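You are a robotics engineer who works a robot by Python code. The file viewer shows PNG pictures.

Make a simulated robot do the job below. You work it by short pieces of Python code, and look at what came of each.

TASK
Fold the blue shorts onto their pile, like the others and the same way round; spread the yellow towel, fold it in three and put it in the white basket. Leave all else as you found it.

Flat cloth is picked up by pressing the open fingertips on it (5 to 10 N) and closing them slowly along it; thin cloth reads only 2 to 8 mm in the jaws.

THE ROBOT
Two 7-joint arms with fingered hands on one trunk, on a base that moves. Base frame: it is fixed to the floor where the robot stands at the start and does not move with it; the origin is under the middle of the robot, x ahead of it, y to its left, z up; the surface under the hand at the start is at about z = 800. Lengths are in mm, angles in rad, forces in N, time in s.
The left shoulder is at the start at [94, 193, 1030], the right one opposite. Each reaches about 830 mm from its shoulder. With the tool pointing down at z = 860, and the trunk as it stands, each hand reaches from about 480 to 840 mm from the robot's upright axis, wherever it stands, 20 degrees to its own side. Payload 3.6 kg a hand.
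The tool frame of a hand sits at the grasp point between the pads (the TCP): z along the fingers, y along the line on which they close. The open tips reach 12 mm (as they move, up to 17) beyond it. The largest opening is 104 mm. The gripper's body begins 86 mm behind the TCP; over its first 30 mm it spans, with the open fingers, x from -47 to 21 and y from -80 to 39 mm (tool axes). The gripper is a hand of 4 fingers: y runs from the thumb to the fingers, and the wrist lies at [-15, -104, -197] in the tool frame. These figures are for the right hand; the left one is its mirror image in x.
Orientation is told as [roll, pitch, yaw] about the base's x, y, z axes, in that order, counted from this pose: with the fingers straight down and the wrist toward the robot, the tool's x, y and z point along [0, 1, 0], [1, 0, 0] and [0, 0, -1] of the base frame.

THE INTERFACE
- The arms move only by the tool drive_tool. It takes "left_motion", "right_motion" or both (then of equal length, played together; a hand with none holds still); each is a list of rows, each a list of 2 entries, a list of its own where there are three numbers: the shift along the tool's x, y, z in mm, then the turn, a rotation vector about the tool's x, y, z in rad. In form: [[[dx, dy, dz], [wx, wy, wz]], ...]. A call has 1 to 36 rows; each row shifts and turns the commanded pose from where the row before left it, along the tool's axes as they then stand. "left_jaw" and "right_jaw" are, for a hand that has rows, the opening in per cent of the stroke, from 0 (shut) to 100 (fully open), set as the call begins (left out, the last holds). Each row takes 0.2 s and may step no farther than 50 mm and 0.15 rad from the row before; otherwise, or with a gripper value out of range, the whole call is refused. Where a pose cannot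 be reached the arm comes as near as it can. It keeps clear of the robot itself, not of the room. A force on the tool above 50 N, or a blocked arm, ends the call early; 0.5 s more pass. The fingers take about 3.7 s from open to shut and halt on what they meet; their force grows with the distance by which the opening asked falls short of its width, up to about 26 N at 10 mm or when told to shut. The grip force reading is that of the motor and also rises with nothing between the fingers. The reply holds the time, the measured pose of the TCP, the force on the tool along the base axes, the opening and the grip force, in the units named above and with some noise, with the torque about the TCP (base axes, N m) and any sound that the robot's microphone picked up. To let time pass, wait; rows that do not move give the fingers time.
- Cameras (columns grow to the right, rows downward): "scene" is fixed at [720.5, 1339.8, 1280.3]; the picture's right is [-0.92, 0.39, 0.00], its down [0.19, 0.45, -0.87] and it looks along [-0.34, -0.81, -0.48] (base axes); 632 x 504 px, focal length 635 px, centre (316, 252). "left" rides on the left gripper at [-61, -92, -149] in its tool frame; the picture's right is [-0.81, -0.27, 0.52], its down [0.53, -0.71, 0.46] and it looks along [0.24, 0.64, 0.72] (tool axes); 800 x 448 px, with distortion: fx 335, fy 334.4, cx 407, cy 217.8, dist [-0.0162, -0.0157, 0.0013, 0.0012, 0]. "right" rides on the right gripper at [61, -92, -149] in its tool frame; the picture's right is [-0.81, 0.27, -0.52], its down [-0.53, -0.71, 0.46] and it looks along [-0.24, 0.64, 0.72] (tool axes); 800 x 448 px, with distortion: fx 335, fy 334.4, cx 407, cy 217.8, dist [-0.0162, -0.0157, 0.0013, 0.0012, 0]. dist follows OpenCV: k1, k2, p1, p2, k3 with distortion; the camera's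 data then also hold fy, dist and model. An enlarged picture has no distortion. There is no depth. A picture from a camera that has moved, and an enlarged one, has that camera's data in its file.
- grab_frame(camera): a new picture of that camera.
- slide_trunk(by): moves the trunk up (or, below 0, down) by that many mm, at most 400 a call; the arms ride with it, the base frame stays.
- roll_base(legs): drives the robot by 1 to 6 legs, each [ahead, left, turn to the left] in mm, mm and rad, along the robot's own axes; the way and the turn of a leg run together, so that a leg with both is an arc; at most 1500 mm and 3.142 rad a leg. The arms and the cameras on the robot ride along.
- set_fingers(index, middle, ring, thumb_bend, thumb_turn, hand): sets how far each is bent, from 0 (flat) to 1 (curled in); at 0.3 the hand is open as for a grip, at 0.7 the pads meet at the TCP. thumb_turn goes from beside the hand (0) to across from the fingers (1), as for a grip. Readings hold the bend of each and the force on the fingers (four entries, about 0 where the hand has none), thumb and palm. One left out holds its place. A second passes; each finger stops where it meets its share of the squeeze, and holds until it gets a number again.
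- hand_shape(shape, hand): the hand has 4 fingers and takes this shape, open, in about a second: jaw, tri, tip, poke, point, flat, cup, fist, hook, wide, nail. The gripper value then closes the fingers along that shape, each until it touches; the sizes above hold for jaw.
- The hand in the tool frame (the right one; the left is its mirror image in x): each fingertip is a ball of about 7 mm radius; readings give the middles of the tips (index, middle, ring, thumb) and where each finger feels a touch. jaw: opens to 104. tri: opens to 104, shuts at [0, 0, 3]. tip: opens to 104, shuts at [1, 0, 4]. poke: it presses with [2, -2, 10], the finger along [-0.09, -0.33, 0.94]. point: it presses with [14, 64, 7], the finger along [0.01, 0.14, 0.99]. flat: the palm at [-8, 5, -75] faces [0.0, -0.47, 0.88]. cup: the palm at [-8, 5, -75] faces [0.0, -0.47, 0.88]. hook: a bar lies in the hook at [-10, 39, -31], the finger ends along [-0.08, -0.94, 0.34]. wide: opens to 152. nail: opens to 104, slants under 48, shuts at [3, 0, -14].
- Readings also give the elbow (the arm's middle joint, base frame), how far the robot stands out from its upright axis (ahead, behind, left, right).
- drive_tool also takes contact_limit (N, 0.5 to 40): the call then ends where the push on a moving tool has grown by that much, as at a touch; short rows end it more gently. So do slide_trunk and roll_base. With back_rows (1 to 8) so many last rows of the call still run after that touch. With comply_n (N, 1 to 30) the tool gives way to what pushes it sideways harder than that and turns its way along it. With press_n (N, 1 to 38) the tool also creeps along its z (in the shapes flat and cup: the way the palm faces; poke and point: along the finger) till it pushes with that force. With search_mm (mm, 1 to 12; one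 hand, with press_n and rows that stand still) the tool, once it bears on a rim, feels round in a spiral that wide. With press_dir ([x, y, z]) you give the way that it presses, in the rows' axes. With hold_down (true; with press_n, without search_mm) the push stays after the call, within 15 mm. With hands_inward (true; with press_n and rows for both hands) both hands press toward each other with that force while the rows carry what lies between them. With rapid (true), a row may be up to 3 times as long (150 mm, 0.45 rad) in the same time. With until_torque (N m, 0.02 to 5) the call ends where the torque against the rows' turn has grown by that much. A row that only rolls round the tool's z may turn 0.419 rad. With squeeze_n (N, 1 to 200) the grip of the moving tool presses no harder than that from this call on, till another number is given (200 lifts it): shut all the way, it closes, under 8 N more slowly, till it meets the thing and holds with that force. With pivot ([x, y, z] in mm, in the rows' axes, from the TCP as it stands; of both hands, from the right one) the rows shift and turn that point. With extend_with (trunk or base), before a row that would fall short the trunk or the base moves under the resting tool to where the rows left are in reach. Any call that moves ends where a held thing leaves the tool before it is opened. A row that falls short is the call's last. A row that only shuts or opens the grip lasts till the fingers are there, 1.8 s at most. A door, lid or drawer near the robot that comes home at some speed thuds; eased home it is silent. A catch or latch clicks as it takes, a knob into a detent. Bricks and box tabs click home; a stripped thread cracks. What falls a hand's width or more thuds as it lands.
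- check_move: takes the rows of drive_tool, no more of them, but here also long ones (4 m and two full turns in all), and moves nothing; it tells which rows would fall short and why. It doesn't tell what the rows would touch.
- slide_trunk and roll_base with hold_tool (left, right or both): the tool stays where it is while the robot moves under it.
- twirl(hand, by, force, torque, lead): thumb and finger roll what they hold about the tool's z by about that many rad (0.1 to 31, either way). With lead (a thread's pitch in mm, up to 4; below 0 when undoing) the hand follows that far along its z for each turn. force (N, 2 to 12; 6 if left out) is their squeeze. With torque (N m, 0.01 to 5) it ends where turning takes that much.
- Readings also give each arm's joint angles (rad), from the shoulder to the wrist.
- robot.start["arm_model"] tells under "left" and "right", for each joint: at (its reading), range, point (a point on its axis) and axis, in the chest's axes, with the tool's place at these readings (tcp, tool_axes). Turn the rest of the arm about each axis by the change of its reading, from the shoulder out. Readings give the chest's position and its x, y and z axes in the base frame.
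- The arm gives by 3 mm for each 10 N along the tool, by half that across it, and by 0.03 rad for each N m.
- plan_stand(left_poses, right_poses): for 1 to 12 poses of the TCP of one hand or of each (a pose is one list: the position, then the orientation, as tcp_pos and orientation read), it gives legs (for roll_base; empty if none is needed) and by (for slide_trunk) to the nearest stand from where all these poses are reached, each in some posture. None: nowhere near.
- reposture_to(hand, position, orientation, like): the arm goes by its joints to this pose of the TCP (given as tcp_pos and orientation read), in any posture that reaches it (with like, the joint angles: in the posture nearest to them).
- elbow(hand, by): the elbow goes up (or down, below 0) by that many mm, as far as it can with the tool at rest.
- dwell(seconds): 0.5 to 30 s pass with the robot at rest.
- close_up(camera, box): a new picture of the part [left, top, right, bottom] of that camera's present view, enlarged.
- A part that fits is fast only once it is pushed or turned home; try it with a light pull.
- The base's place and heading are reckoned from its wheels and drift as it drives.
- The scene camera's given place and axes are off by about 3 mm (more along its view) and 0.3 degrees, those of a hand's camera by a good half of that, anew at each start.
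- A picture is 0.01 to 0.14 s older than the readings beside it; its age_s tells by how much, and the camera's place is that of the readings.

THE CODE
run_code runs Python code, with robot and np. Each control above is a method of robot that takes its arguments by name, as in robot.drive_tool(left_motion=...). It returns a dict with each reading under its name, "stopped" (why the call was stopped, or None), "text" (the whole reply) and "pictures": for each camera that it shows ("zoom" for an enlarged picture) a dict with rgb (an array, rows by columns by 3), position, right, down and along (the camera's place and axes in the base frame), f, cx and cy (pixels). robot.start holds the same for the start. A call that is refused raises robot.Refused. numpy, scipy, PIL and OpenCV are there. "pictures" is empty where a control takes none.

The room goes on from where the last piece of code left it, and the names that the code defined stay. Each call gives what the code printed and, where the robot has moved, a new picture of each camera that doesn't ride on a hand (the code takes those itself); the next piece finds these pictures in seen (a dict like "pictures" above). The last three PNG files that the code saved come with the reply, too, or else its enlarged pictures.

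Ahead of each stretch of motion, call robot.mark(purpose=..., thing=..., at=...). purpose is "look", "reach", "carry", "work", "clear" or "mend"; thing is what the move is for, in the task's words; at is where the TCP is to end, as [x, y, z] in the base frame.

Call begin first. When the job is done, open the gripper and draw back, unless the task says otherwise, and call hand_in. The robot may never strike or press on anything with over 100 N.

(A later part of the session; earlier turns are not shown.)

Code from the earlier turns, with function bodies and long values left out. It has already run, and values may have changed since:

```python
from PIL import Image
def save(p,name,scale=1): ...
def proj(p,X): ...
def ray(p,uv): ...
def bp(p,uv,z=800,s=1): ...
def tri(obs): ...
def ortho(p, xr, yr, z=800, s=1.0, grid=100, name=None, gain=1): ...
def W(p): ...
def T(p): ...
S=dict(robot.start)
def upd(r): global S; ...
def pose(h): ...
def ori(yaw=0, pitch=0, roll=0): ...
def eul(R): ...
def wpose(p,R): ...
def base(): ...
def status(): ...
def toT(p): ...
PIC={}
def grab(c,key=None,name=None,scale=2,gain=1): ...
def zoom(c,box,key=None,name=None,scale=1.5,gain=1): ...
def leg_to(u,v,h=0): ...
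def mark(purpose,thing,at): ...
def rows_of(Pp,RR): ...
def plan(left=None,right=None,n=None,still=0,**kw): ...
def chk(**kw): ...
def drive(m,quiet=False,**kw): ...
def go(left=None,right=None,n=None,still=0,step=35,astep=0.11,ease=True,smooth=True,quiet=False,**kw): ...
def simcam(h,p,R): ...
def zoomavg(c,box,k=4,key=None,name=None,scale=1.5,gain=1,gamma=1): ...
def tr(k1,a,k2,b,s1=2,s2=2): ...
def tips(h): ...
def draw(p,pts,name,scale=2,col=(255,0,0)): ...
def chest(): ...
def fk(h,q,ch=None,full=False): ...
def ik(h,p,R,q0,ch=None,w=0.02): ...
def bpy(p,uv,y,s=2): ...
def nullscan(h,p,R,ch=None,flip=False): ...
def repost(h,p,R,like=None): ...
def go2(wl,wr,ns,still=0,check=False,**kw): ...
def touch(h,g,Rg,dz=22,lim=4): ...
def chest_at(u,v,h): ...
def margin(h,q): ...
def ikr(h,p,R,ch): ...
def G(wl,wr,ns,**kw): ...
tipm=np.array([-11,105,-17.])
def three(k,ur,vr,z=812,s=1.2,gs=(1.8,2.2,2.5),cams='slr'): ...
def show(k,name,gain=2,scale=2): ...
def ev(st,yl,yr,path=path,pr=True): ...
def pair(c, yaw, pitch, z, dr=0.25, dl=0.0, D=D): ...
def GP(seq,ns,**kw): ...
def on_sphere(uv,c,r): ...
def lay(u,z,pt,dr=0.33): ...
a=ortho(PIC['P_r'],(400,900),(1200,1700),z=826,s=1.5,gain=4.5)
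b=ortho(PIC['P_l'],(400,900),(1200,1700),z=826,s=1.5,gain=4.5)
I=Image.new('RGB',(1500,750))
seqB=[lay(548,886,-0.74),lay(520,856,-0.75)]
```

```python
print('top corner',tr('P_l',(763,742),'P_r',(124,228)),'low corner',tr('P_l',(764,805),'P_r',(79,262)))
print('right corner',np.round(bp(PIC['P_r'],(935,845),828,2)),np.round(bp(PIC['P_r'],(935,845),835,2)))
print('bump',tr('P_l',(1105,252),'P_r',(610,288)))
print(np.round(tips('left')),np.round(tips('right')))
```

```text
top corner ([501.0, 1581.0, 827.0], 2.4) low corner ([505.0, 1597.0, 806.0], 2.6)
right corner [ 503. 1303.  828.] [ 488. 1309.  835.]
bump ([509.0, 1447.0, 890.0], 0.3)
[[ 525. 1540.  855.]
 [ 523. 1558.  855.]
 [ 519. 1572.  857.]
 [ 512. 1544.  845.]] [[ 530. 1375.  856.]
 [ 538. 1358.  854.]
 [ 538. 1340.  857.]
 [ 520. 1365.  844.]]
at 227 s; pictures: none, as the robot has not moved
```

```python
pl,Rl_=pose('left');pr,Rr_=pose('right')
mark('clear','blue shorts',pr+[-30,-20,130])
def off(p,R,d,pt,yaw): return (p+np.array(d,float),ori(yaw,pt))
wl=[(pl+[-3,0,6],Rl_),off(pl,Rl_,[-32,-3,26],-0.68,0.09),off(pl,Rl_,[-35,-15,90],-0.4,0.1),off(pl,Rl_,[20,-50,170],0.0,0.15)]
wr=[(pr+[-3,-1,5],Rr_),off(pr,Rr_,[-31,-8,25],-0.68,0.36),off(pr,Rr_,[-30,-30,90],-0.4,0.38),off(pr,Rr_,[20,-90,170],0.0,0.45)]
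print(go2(wl,wr,[4,3,3,5],check=True))
ch=chest()
for h,ws in (('left',wl),('right',wr)):
    q=np.array(S[h+'_joint angles'])
    for w in ws:
        q,e,a=ik(h,w[0],w[1],q,ch,w=0.02);_,_,Pj=fk(h,q,ch,True);print(h,round(e),np.round(q,2),np.round(Pj[3]))
PC=np.array([[501,1581,850],[765,1595,850],[770,1405,850],[712,1295,830],[505,1305,840]],float)
print(np.round(proj(simcam('left',*wl[-1]),PC)*2),np.round(proj(simcam('right',*wr[-1]),PC)*2))
```

```text
28 0.1 every row is in reach
left fingertips at the last pose, as now bent (base frame): [[209.0, 1572.0, 1022.0], [203.0, 1589.0, 1021.0], [196.0, 1603.0, 1025.0], [192.0, 1572.0, 1023.0]]
right fingertips at the last pose, as now bent (base frame): [[258.0, 1372.0, 1022.0], [270.0, 1357.0, 1020.0], [278.0, 1343.0, 1026.0], [249.0, 1357.0, 1022.0]]
True
left 0 [ 0.66  1.42 -0.53  1.99 -0.71 -0.37  2.04] [  38. 1585. 1039.]
left 0 [ 0.65  1.63 -0.58  2.11 -0.66 -0.43  2.16] [  30. 1590. 1104.]
left 0 [ 0.35  2.21 -0.25  2.17 -0.24 -0.31  2.34] [  87. 1544. 1270.]
left 16 [ 0.19  2.56  0.05  1.72 -0.47  0.44  2.99] [ 163. 1479. 1330.]
right 0 [ 1.63 -0.   -1.66  1.76 -0.35 -1.68  1.57] [ 440. 1008.  944.]
right 0 [ 1.64 -0.02 -1.61  1.87 -0.26 -1.79  1.5 ] [ 440. 1015.  948.]
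right 0 [ 1.73 -0.01 -1.28  1.96  0.14 -1.91  1.28] [ 457. 1015.  981.]
right 0 [ 1.9   0.06 -0.88  1.74  0.7  -2.    0.96] [ 483.  993. 1042.]
[[ 876.  824.]
 [ 784.  411.]
 [1035.  274.]
 [1274.  267.]
 [1546.  627.]] [[146. 213.]
 [590. 126.]
 [755. 328.]
 [785. 504.]
 [485. 704.]]
at 227 s; pictures: scene
```

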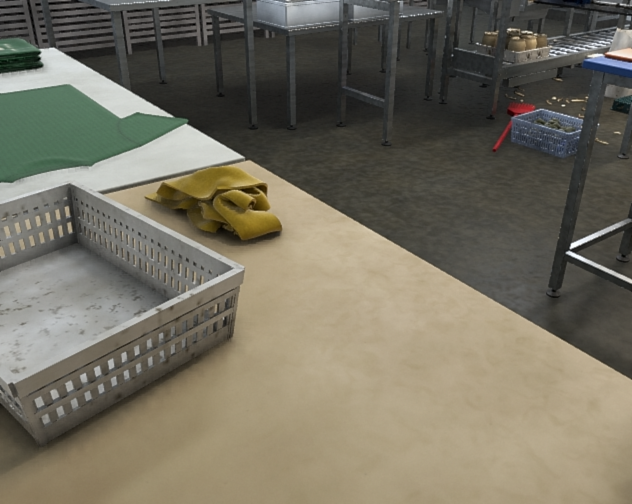

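```python
wl[-1]=off(pl,Rl_,[10,-50,175],-0.1,0.15);wr[-1]=off(pr,Rr_,[20,-90,175],-0.05,0.55)
r=G(wl,wr,[4,3,3,5],left_jaw=35,right_jaw=35)
grab('left','Q_l','Q_l.png',gain=2.6);grab('right','Q_r','Q_r.png',gain=3)
a=ortho(PIC['Q_r'],(400,900),(1200,1700),z=850,s=1.5,gain=4);b=ortho(PIC['Q_l'],(400,900),(1200,1700),z=850,s=1.5,gain=3.5)
I=Image.new('RGB',(1500,750));I.paste(a,(0,0));I.paste(b,(750,0));I.save('o.png')
```

```text
t 231.6 stopped None base [5.699700e+01 1.073197e+03 2.650000e-01] trunk [-330.0, 206.0]
left [ 529.5 1496.2 1030.6] rpy [-0.004 -0.101  0.153] F [0.2 0.1 0.2] w 37.0 gf 0.1 ff [0.0, 0.0, 0.1, 0.0, 0.0, 0.0] elb [ 190. 1572. 1040.] q [ 1.67  1.   -0.54  1.89  1.09 -1.59  0.48]
right [ 547.8 1277.2 1031.4] rpy [-0.004 -0.051  0.556] F [-0.  -0.1  0.1] w 37.7 gf 0.0 ff [0.0, 0.1, 0.0, 0.1, 0.1, 0.1] elb [ 497.  946. 1099.] q [ 2.1   0.23 -1.12  1.79  0.96 -1.73  1.07]
at 232 s; pictures: scene, Q_l.png, Q_r.png, o.png
```

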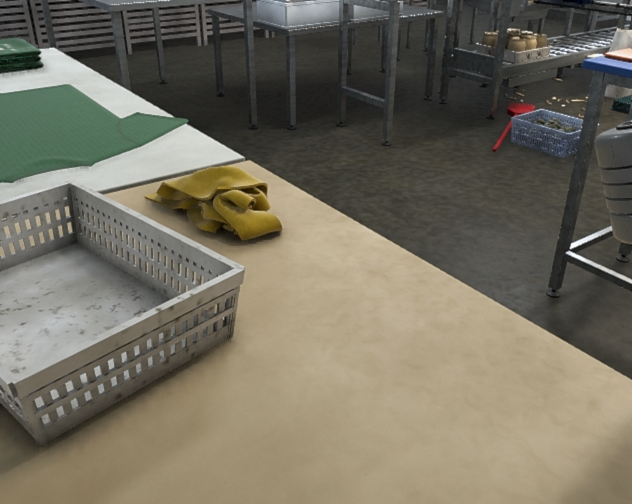

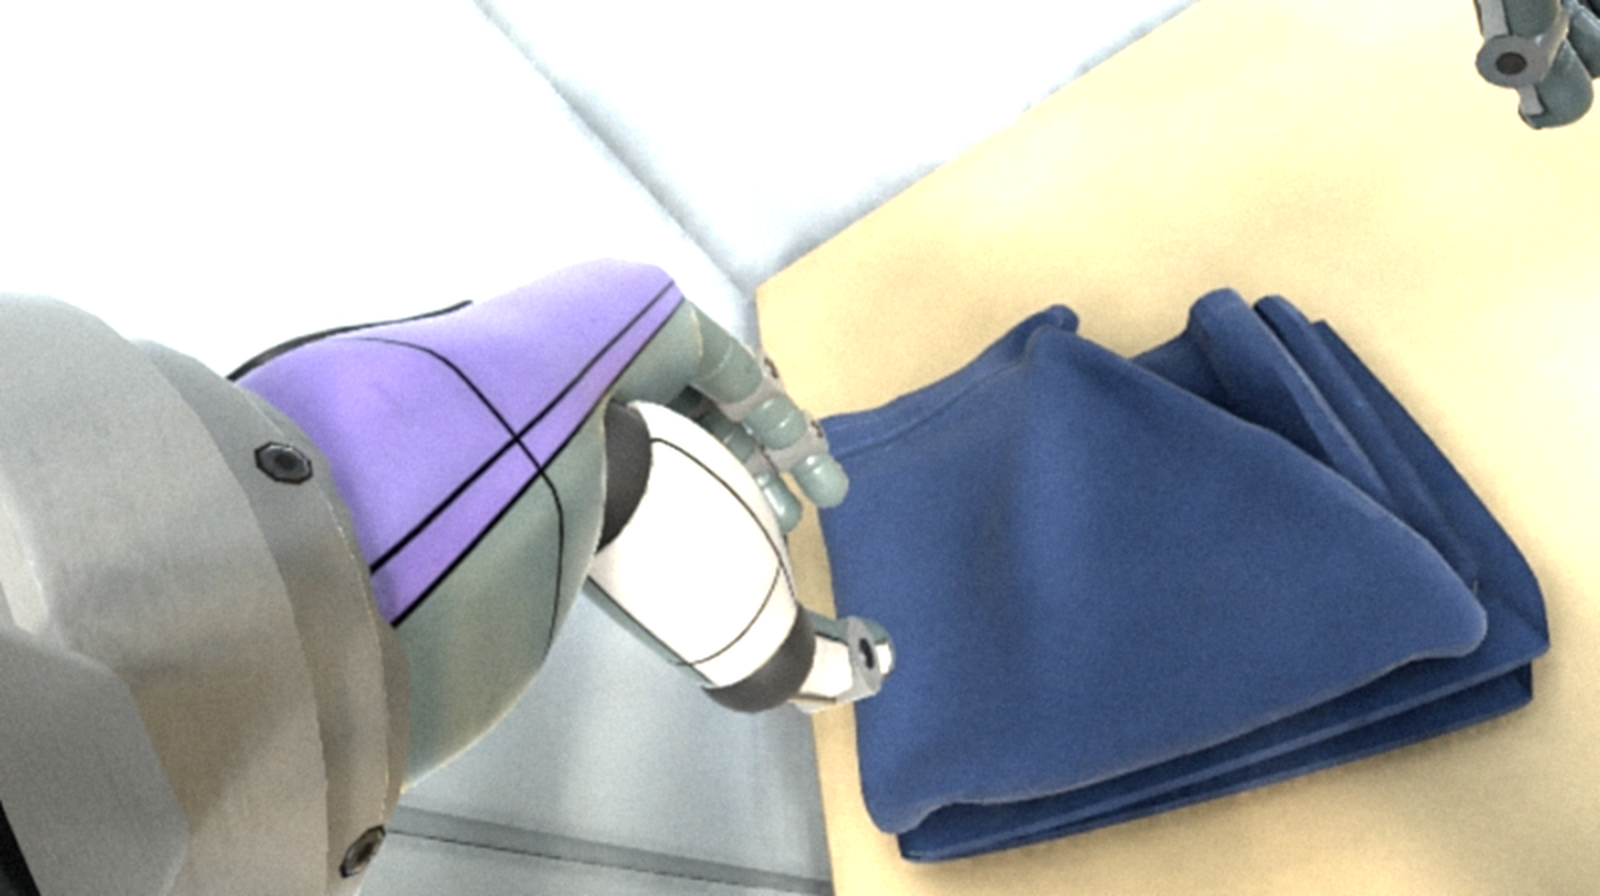

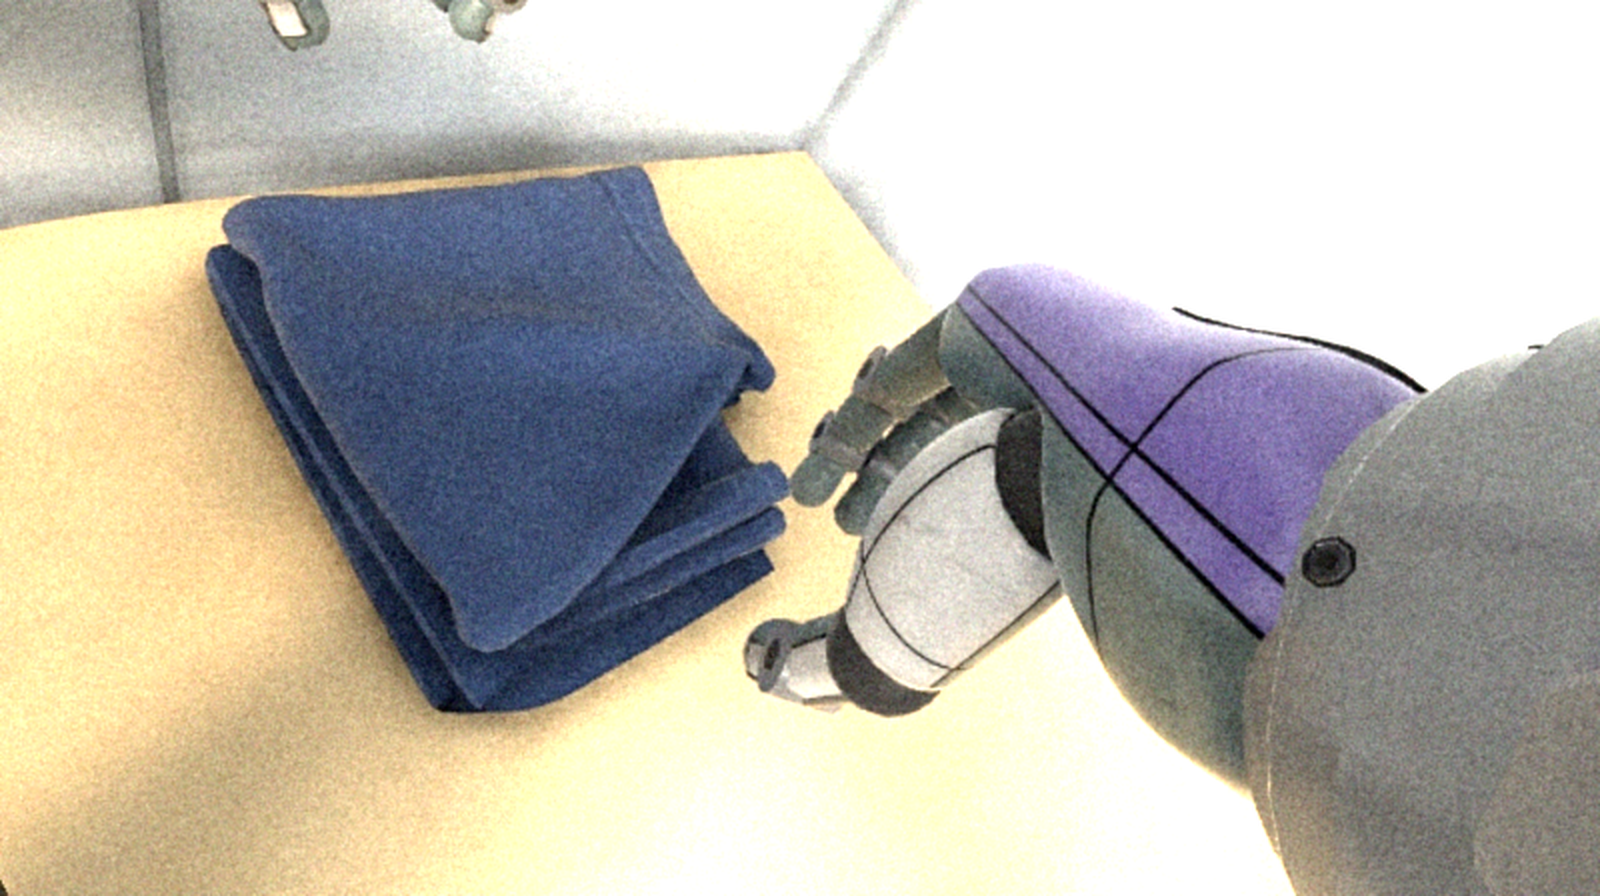

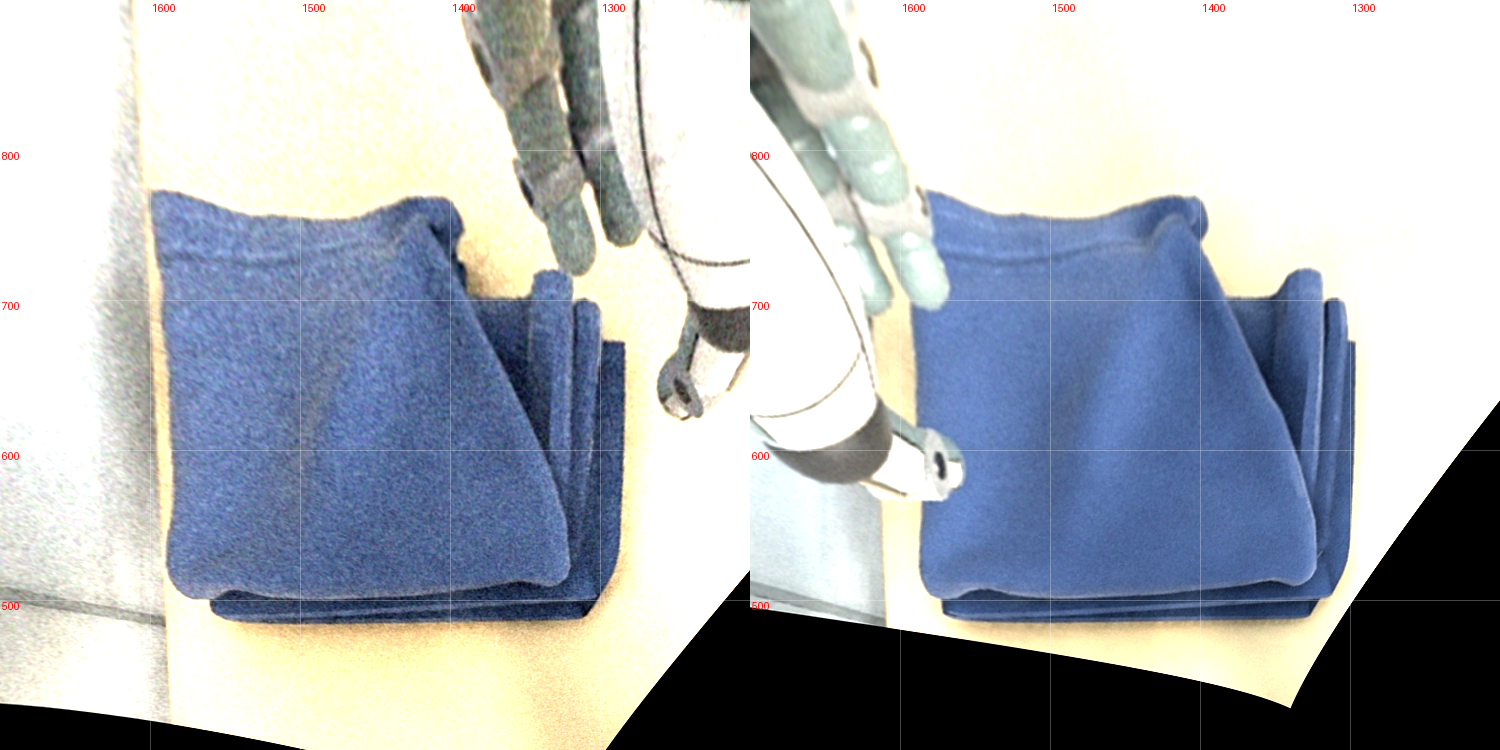

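```python
for nm,a,b in [('near L',(880,830),(226,222)),('near R',(1470,655),(485,650)),('waist R tip',(1060,306),(770,372)),('waist bump',(1045,328),(745,352)),('leg roll',(1228,290),(782,472)),('leg 2',(1275,297),(782,515)),('pile hem',(1322,322),(773,568)),('pile corner',(1548,650),(478,708))]:
    print(nm,tr('Q_l',a,'Q_r',b))
zoomavg('right',[90,70,410,370],key='Qzr',name='Qzr.png',gain=3.4,k=8,scale=2)
zoomavg('left',[490,120,800,400],key='Qzl',name='Qzl.png',gain=3.0,k=6,scale=2)
```

```text
near L ([507.0, 1588.0, 835.0], 0.4)
near R ([520.0, 1328.0, 822.0], 3.5)
waist R tip ([757.0, 1401.0, 857.0], 0.9)
waist bump ([734.0, 1415.0, 871.0], 0.2)
leg roll ([694.0, 1329.0, 878.0], 0.9)
leg 2 ([692.0, 1309.0, 859.0], 0.4)
pile hem ([695.0, 1286.0, 819.0], 0.1)
pile corner ([508.0, 1305.0, 824.0], 0.2)
at 232 s; pictures: Qzr.png, Qzl.png
```

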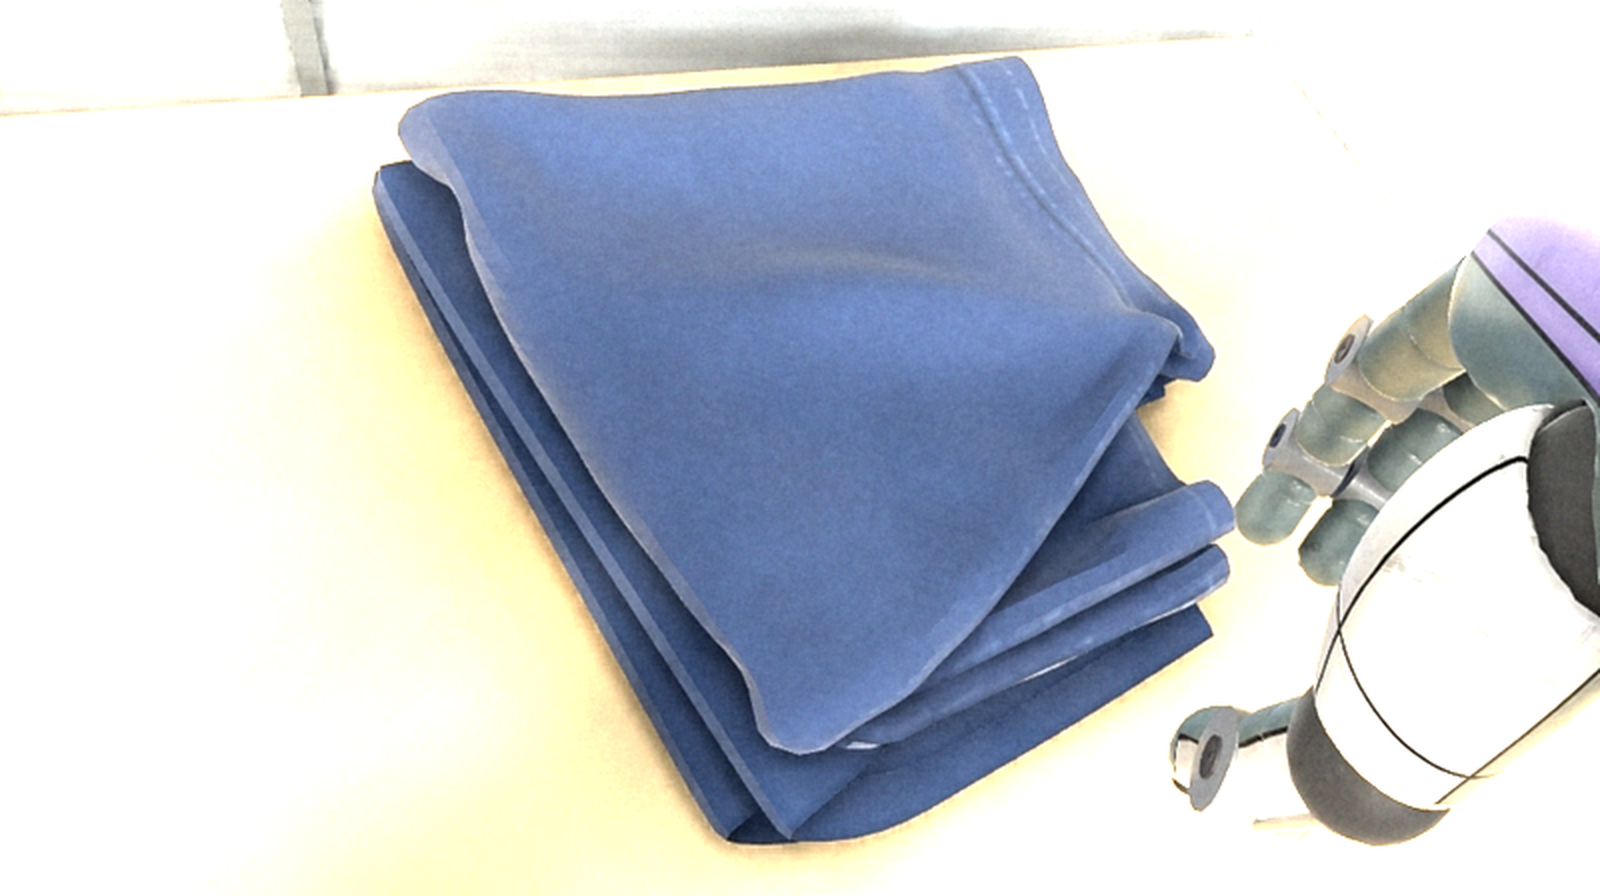

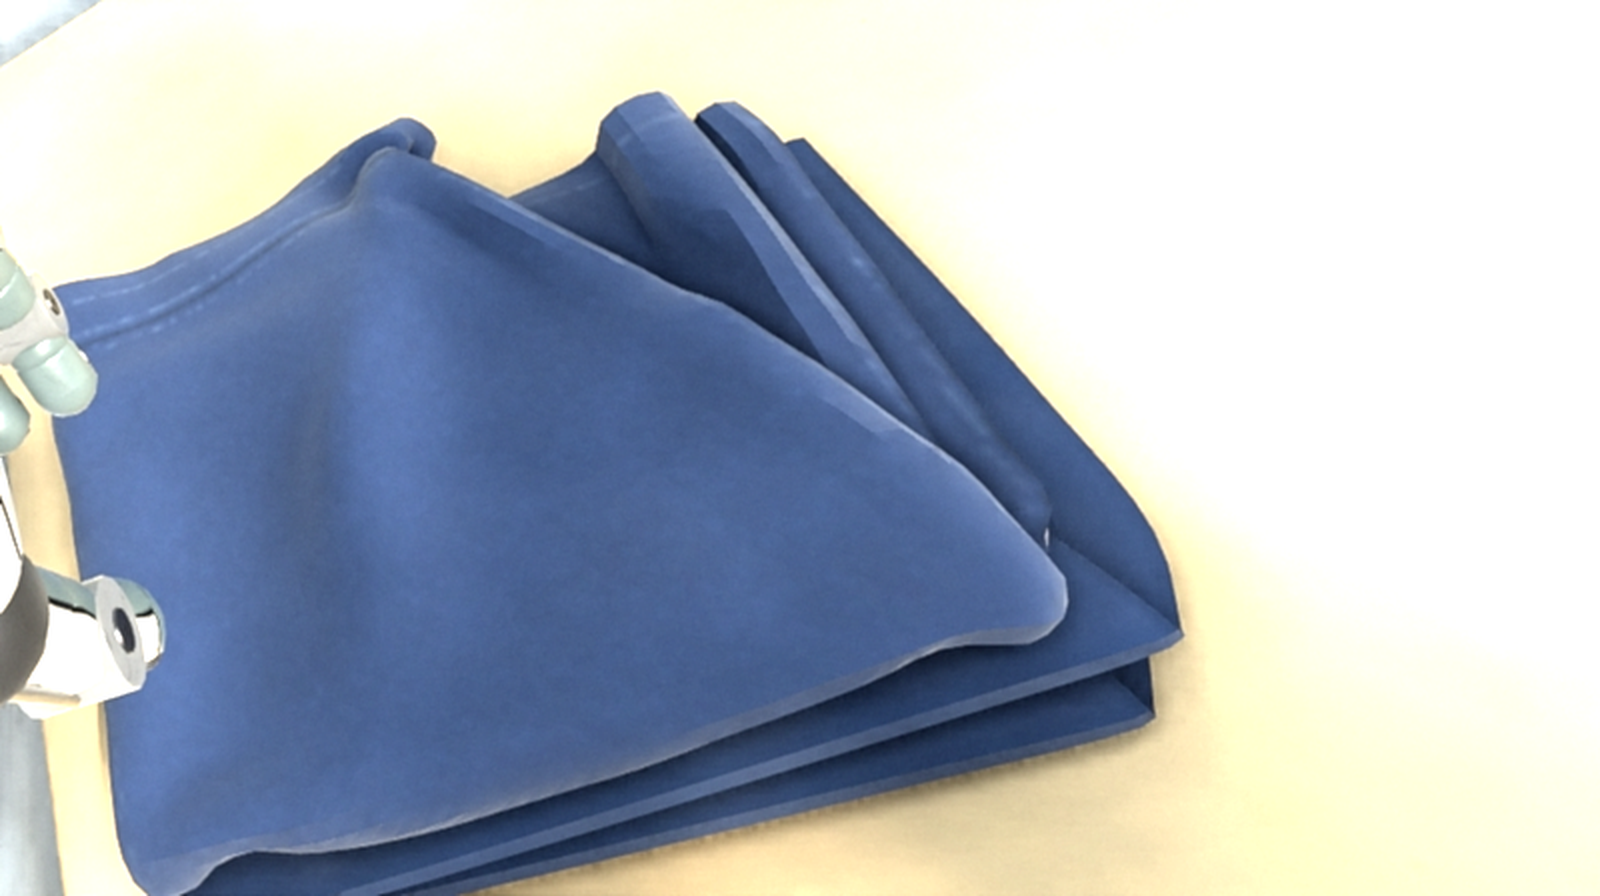

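```python
Rf=ori(0.35,-0.33,-0.05)
def ft(p,R=None): 
    R=Rf if R is None else R
    return (np.array(p,float)-R@tipm,R)
ws=[ft((690,1345,945),ori(0.42,-0.27,-0.03)),ft((698,1352,892))]
w2=[ft((700,1345,872)),ft((703,1322,858))]
print([np.round(w2[-1][0]+Rf@np.array(t)) for t in [[12,94,-20],[-11,105,-17],[-32,91,-17],[46,53,-46],[-15,-104,-197],[61,-92,-149]]])
print(go2(None,ws+w2,[6,3,2,3],check=True))
q=np.array(S['right_joint angles'])
for w in ws+w2:
    q,e,a=ik('right',w[0],w[1],q,chest(),w=0.02);_,_,Pj=fk('right',q,chest(),True);print(round(e),np.round(q,2),np.round(Pj[3]),np.round(Pj[5]))
```

```text
[array([ 685., 1340.,  856.]), array([ 703., 1322.,  858.]), array([ 697., 1298.,  854.]), array([ 629., 1357.,  866.]), array([ 461., 1239.,  961.]), array([ 462., 1318.,  915.])]
28 0.05 every row is in reach
right fingertips at the last pose, as now bent (base frame): [[335.0, 1419.0, 811.0], [344.0, 1404.0, 812.0], [352.0, 1389.0, 816.0], [297.0, 1388.0, 796.0]]
True
0 [ 1.88  0.19 -1.4   1.72  0.44 -1.51  1.29] [ 486.  959. 1025.] [ 461. 1244. 1063.]
0 [ 1.79  0.11 -1.5   1.6   0.26 -1.47  1.4 ] [473. 980. 995.] [ 455. 1269.  995.]
0 [ 1.76  0.13 -1.53  1.59  0.23 -1.44  1.42] [471. 973. 985.] [ 457. 1262.  975.]
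0 [ 1.74  0.2  -1.54  1.65  0.2  -1.42  1.44] [472. 950. 979.] [ 460. 1239.  961.]
at 232 s; pictures: scene
```

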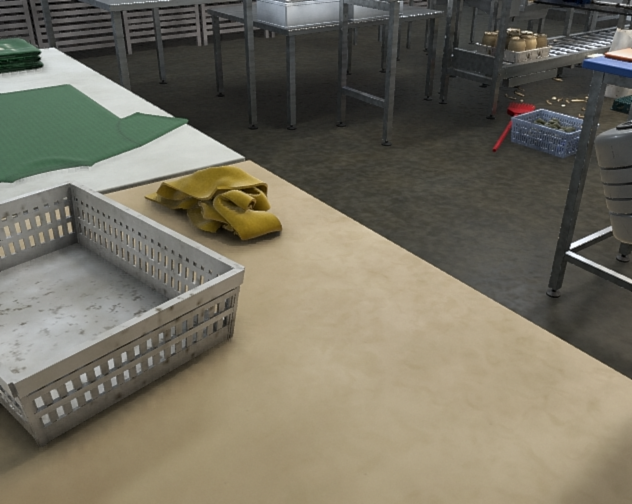

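```python
mark('work','blue shorts',w2[-1][0])
upd(robot.hand_shape(shape='flat',hand='right'))
r=G(None,ws,[6,3])
r=G(None,w2,[4,5],contact_limit=4)
print(np.round(tips('right')))
zoomavg('left',[490,120,800,400],key='Qzl',name='Qzl.png',gain=3.0,k=3,scale=2)
```

```text
t 234.7 stopped None base [5.699700e+01 1.073197e+03 2.650000e-01] trunk [-330.0, 206.0]
left [ 529.7 1496.  1030.8] rpy [-0.003 -0.105  0.155] F [0.3 0.  0.2] w 37.0 gf 0.0 ff [0.1, 0.1, 0.1, 0.0, 0.0, 0.0] elb [ 190. 1572. 1039.] q [ 1.67  1.   -0.54  1.89  1.09 -1.59  0.49]
right [ 605.5 1329.1  840.9] rpy [-0.051 -0.33   0.352] F [-0.3 -0.5  0. ] w 0.0 gf 0.0 ff [0.0, 0.0, 0.0, 0.0, 0.0, 0.0] elb [473. 979. 993.] q [ 1.79  0.11 -1.5   1.6   0.25 -1.47  1.4 ]
t 237.2 stopped None base [5.699700e+01 1.073197e+03 2.650000e-01] trunk [-330.0, 206.0]
left [ 529.8 1495.9 1030.6] rpy [-0.003 -0.105  0.153] F [0.2 0.1 0.2] w 37.0 gf 0.0 ff [0.0, 0.0, 0.0, 0.1, 0.1, 0.0] elb [ 189. 1572. 1039.] q [ 1.67  1.   -0.54  1.89  1.09 -1.59  0.49]
right [ 611.8 1299.2  808. ] rpy [-0.049 -0.33   0.352] F [-0.2 -0.3  0.1] w 0.0 gf 0.0 ff [0.1, 0.0, 0.0, 0.0, 0.1, 0.0] elb [473. 950. 979.] q [ 1.74  0.21 -1.54  1.65  0.2  -1.42  1.44]
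[[ 685. 1341.  861.]
 [ 703. 1322.  861.]
 [ 701. 1299.  859.]
 [ 634. 1354.  868.]]
at 237 s; pictures: scene, Qzl.png
```

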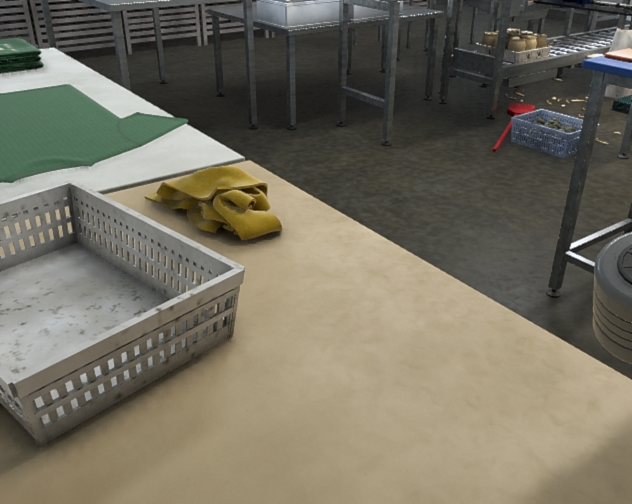

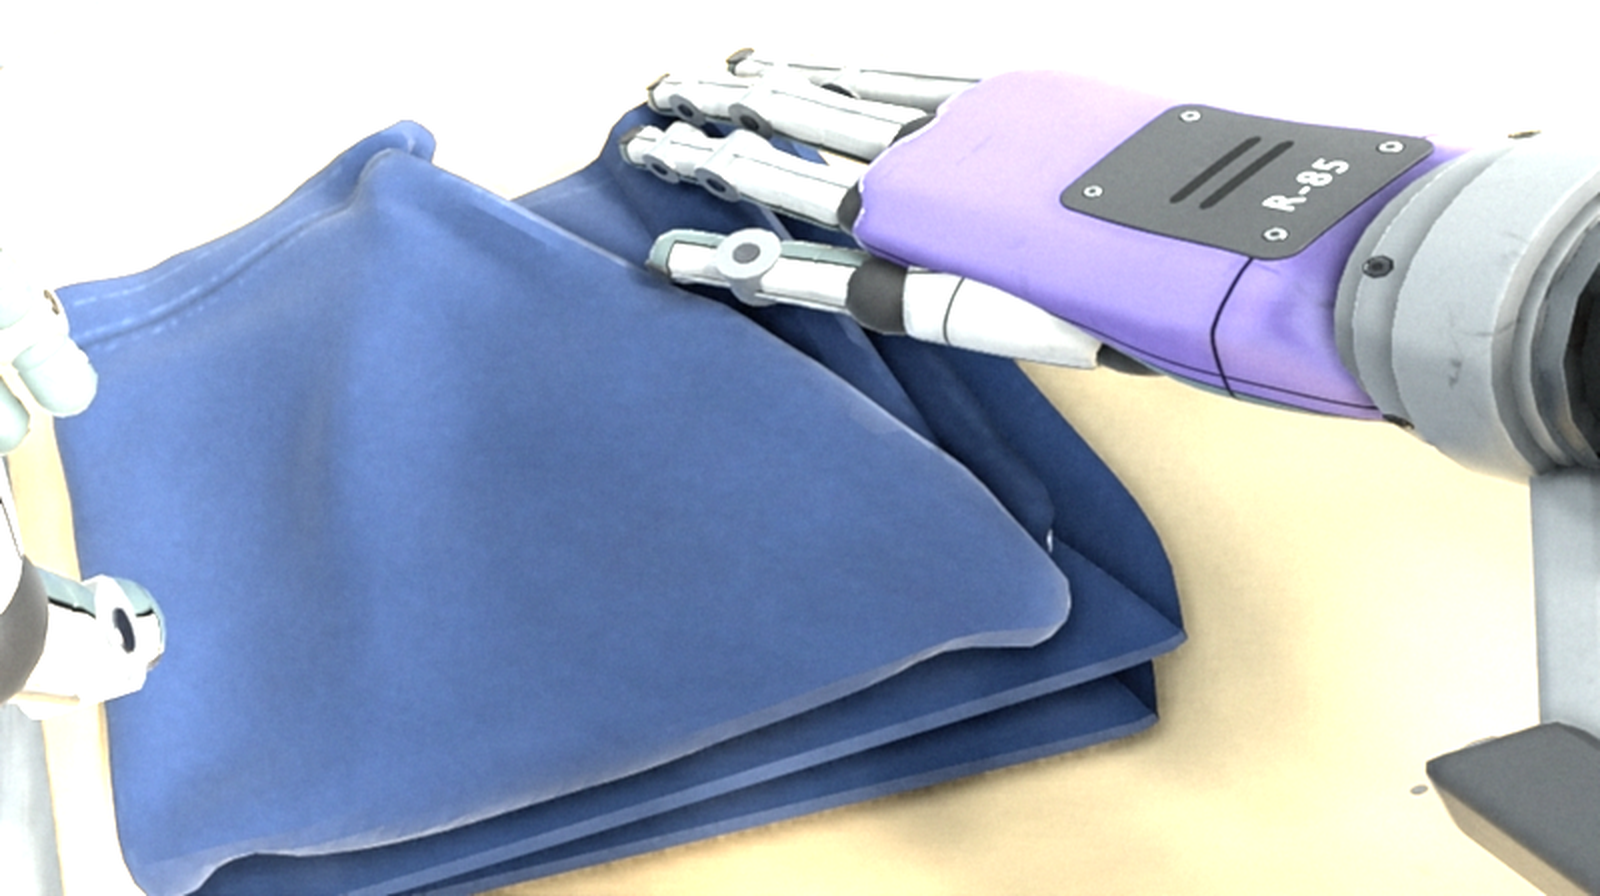

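```python
r=G(None,[ft((704,1314,843))],[4],contact_limit=3)
print(np.round(tips('right')))
p,R=pose('right')
mark('work','blue shorts',ft((752,1412,858))[0])
r=G(None,[(p+[0,0,45],R),ft((735,1375,915)),ft((752,1414,890))],[2,3,2])
zoomavg('left',[490,120,800,400],key='Qzl',name='Qzl.png',gain=3.0,k=3,scale=2)
```

```text
t 238.5 stopped None base [5.699700e+01 1.073197e+03 2.650000e-01] trunk [-330.0, 206.0]
left [ 529.7 1496.  1030.7] rpy [-0.003 -0.105  0.155] F [0.2 0.1 0.2] w 37.0 gf 0.1 ff [0.0, 0.0, 0.0, 0.0, 0.0, 0.0] elb [ 189. 1572. 1039.] q [ 1.67  1.   -0.54  1.89  1.09 -1.59  0.49]
right [ 612.5 1291.8  792.1] rpy [-0.051 -0.33   0.352] F [-0.1  0.   0.6] w 0.0 gf 0.1 ff [0.0, 0.0, 0.0, 0.0, 0.2, 0.0] elb [470. 942. 970.] q [ 1.71  0.22 -1.55  1.65  0.17 -1.4   1.45]
[[ 686. 1333.  845.]
 [ 703. 1316.  845.]
 [ 701. 1292.  844.]
 [ 635. 1346.  852.]]
t 240.4 stopped None base [5.699700e+01 1.073197e+03 2.650000e-01] trunk [-330.0, 206.0]
left [ 529.8 1495.8 1030.8] rpy [-0.004 -0.105  0.153] F [ 0.2 -0.1  0.1] w 37.0 gf 0.0 ff [0.0, 0.0, 0.0, 0.0, 0.1, 0.1] elb [ 190. 1572. 1039.] q [ 1.68  1.   -0.54  1.89  1.09 -1.59  0.49]
right [ 660.5 1390.9  839.4] rpy [-0.051 -0.328  0.343] F [ 0.  -0.4  0.2] w 0.0 gf 0.0 ff [0.0, 0.0, 0.1, 0.0, 0.0, 0.0] elb [ 455. 1049. 1018.] q [ 1.88 -0.12 -1.54  1.1   0.35 -1.22  1.34]
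at 240 s; pictures: scene, Qzl.png
```

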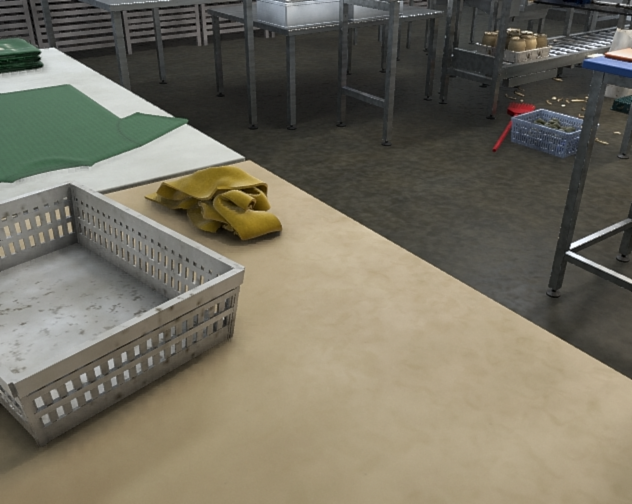

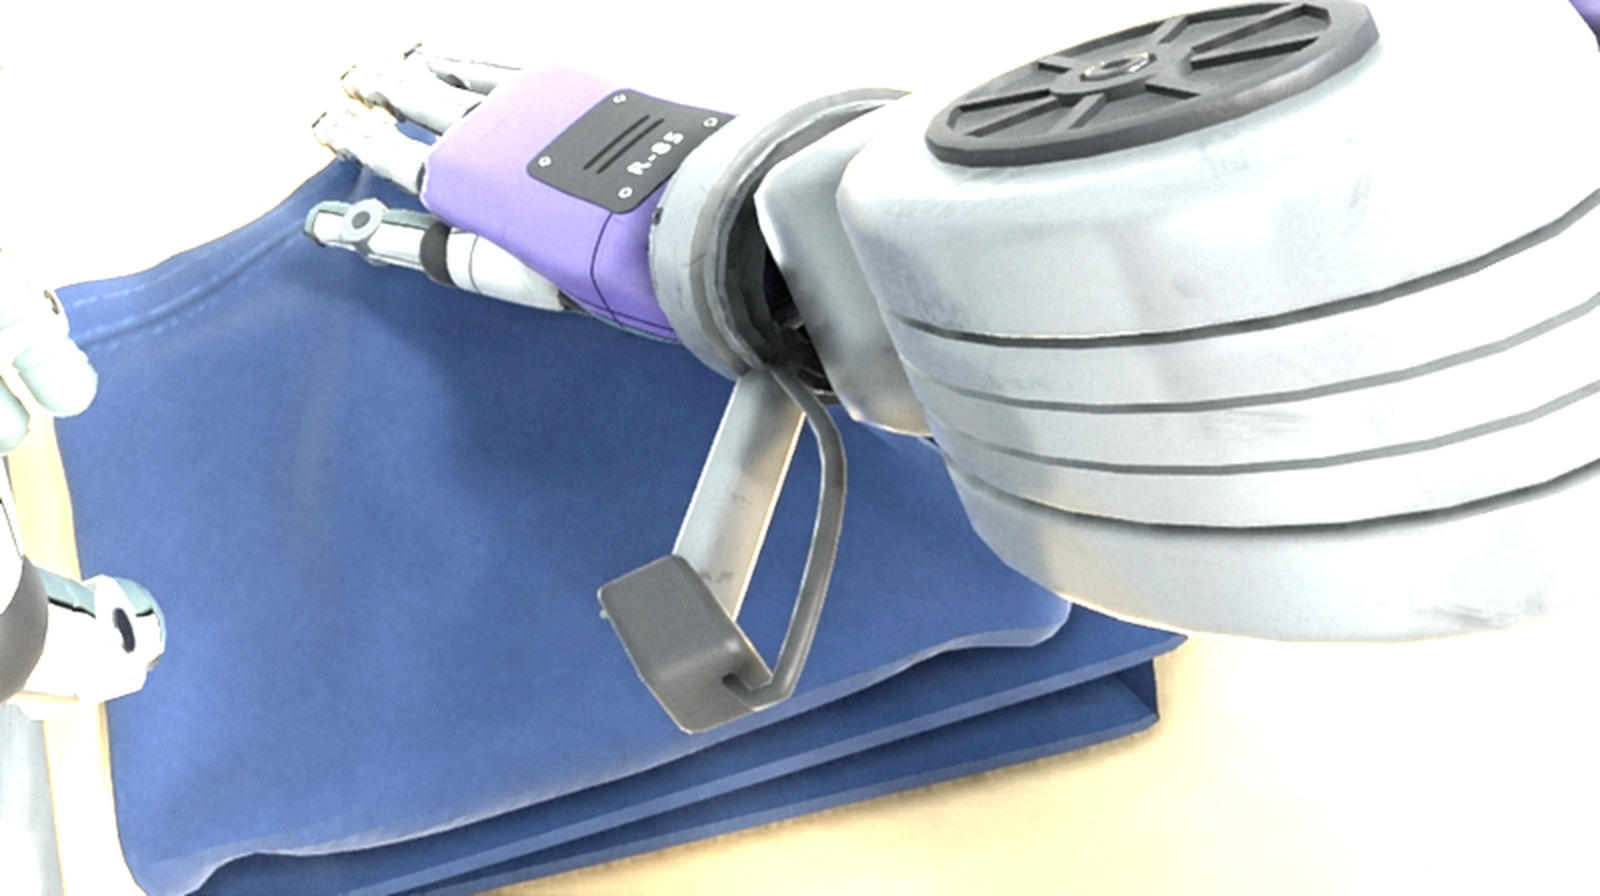

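```python
r=G(None,[ft((753,1417,842))],[8],contact_limit=3,ease=False)
print(np.round(tips('right')))
p,R=pose('right')
mark('clear','blue shorts',[560,1270,1020])
r=G(None,[(p+[0,0,50],R),((560,1270,1020),ori(0.55,-0.05))],[3,7])
grab('left','R_l','R_l.png',gain=2.6);grab('right','R_r','R_r.png',gain=3)
zoomavg('left',[490,120,800,400],key='Qzl',name='Qzl.png',gain=3.0,k=4,scale=2)
```

```text
["stopped in row 8 (right hand): the force on the tool changed by as much as was asked; the commanded pose now lies on the row's line, as far along as the tool got"]
t 243.1 stopped stopped in row 8 (right hand): the force on the tool changed by as much as was asked; the commanded pose now lies on the row's line, as far along as the tool got base [5.699700e+01 1.073197e+03 2.650000e-01] trunk [-330.0, 207.0]
left [ 529.5 1495.9 1030.8] rpy [-0.004 -0.105  0.153] F [0.2 0.1 0.1] w 37.0 gf 0.2 ff [0.0, 0.0, 0.0, 0.0, 0.1, 0.0] elb [ 190. 1572. 1039.] q [ 1.68  1.   -0.54  1.89  1.09 -1.59  0.49]
right [ 661.5 1395.1  796.3] rpy [-0.044 -0.339  0.347] F [-0.  -0.5  2.6] w 0.0 gf 0.1 ff [0.0, 0.0, 0.0, 0.0, 0.0, 0.1] elb [ 444. 1055.  995.] q [ 1.8  -0.15 -1.56  1.01  0.26 -1.13  1.38]
[[ 735. 1435.  851.]
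 [ 752. 1418.  850.]
 [ 750. 1394.  848.]
 [ 683. 1448.  858.]]
too fast 50.789926980989634 0.057192088232393266
Traceback (most recent call last):
  File "code111", line 5, in <module>
    r=G(None,[(p+[0,0,50],R),((560,1270,1020),ori(0.55,-0.05))],[3,7])
  File "code76", line 3, in G
    if r is None: raise RuntimeError('not run')
                  ^^^^^^^^^^^^^^^^^^^^^^^^^^^^^
RuntimeError: not run
at 243 s; pictures: scene
```

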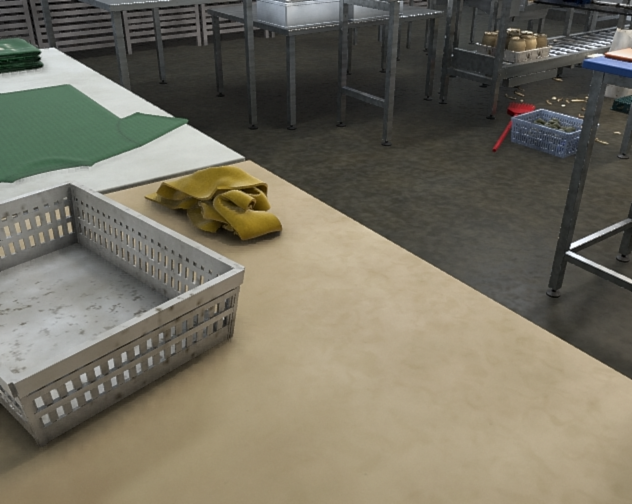

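```python
r=G(None,[(p+[0,0,50],R),((560,1270,1020),ori(0.55,-0.05))],[3,8])
grab('left','R_l','R_l.png',gain=2.6);grab('right','R_r','R_r.png',gain=3)
zoomavg('left',[490,120,800,400],key='Qzl',name='Qzl.png',gain=3.0,k=4,scale=2)
```

```text
t 245.8 stopped None base [5.699700e+01 1.073197e+03 2.650000e-01] trunk [-330.0, 207.0]
left [ 529.7 1496.3 1030.5] rpy [-0.003 -0.103  0.155] F [0.2 0.1 0.3] w 37.0 gf 0.1 ff [0.1, 0.0, 0.0, 0.0, 0.0, 0.0] elb [ 190. 1572. 1038.] q [ 1.68  1.   -0.54  1.89  1.09 -1.6   0.49]
right [ 561.9 1270.5 1021.1] rpy [-0.002 -0.04   0.553] F [-0.1 -0.2  0.1] w 0.0 gf 0.0 ff [0.1, 0.1, 0.0, 0.0, 0.0, 0.0] elb [ 498.  927. 1118.] q [ 2.18  0.29 -1.24  1.78  1.04 -1.61  1.09]
at 246 s; pictures: scene, R_l.png, R_r.png, Qzl.png
```

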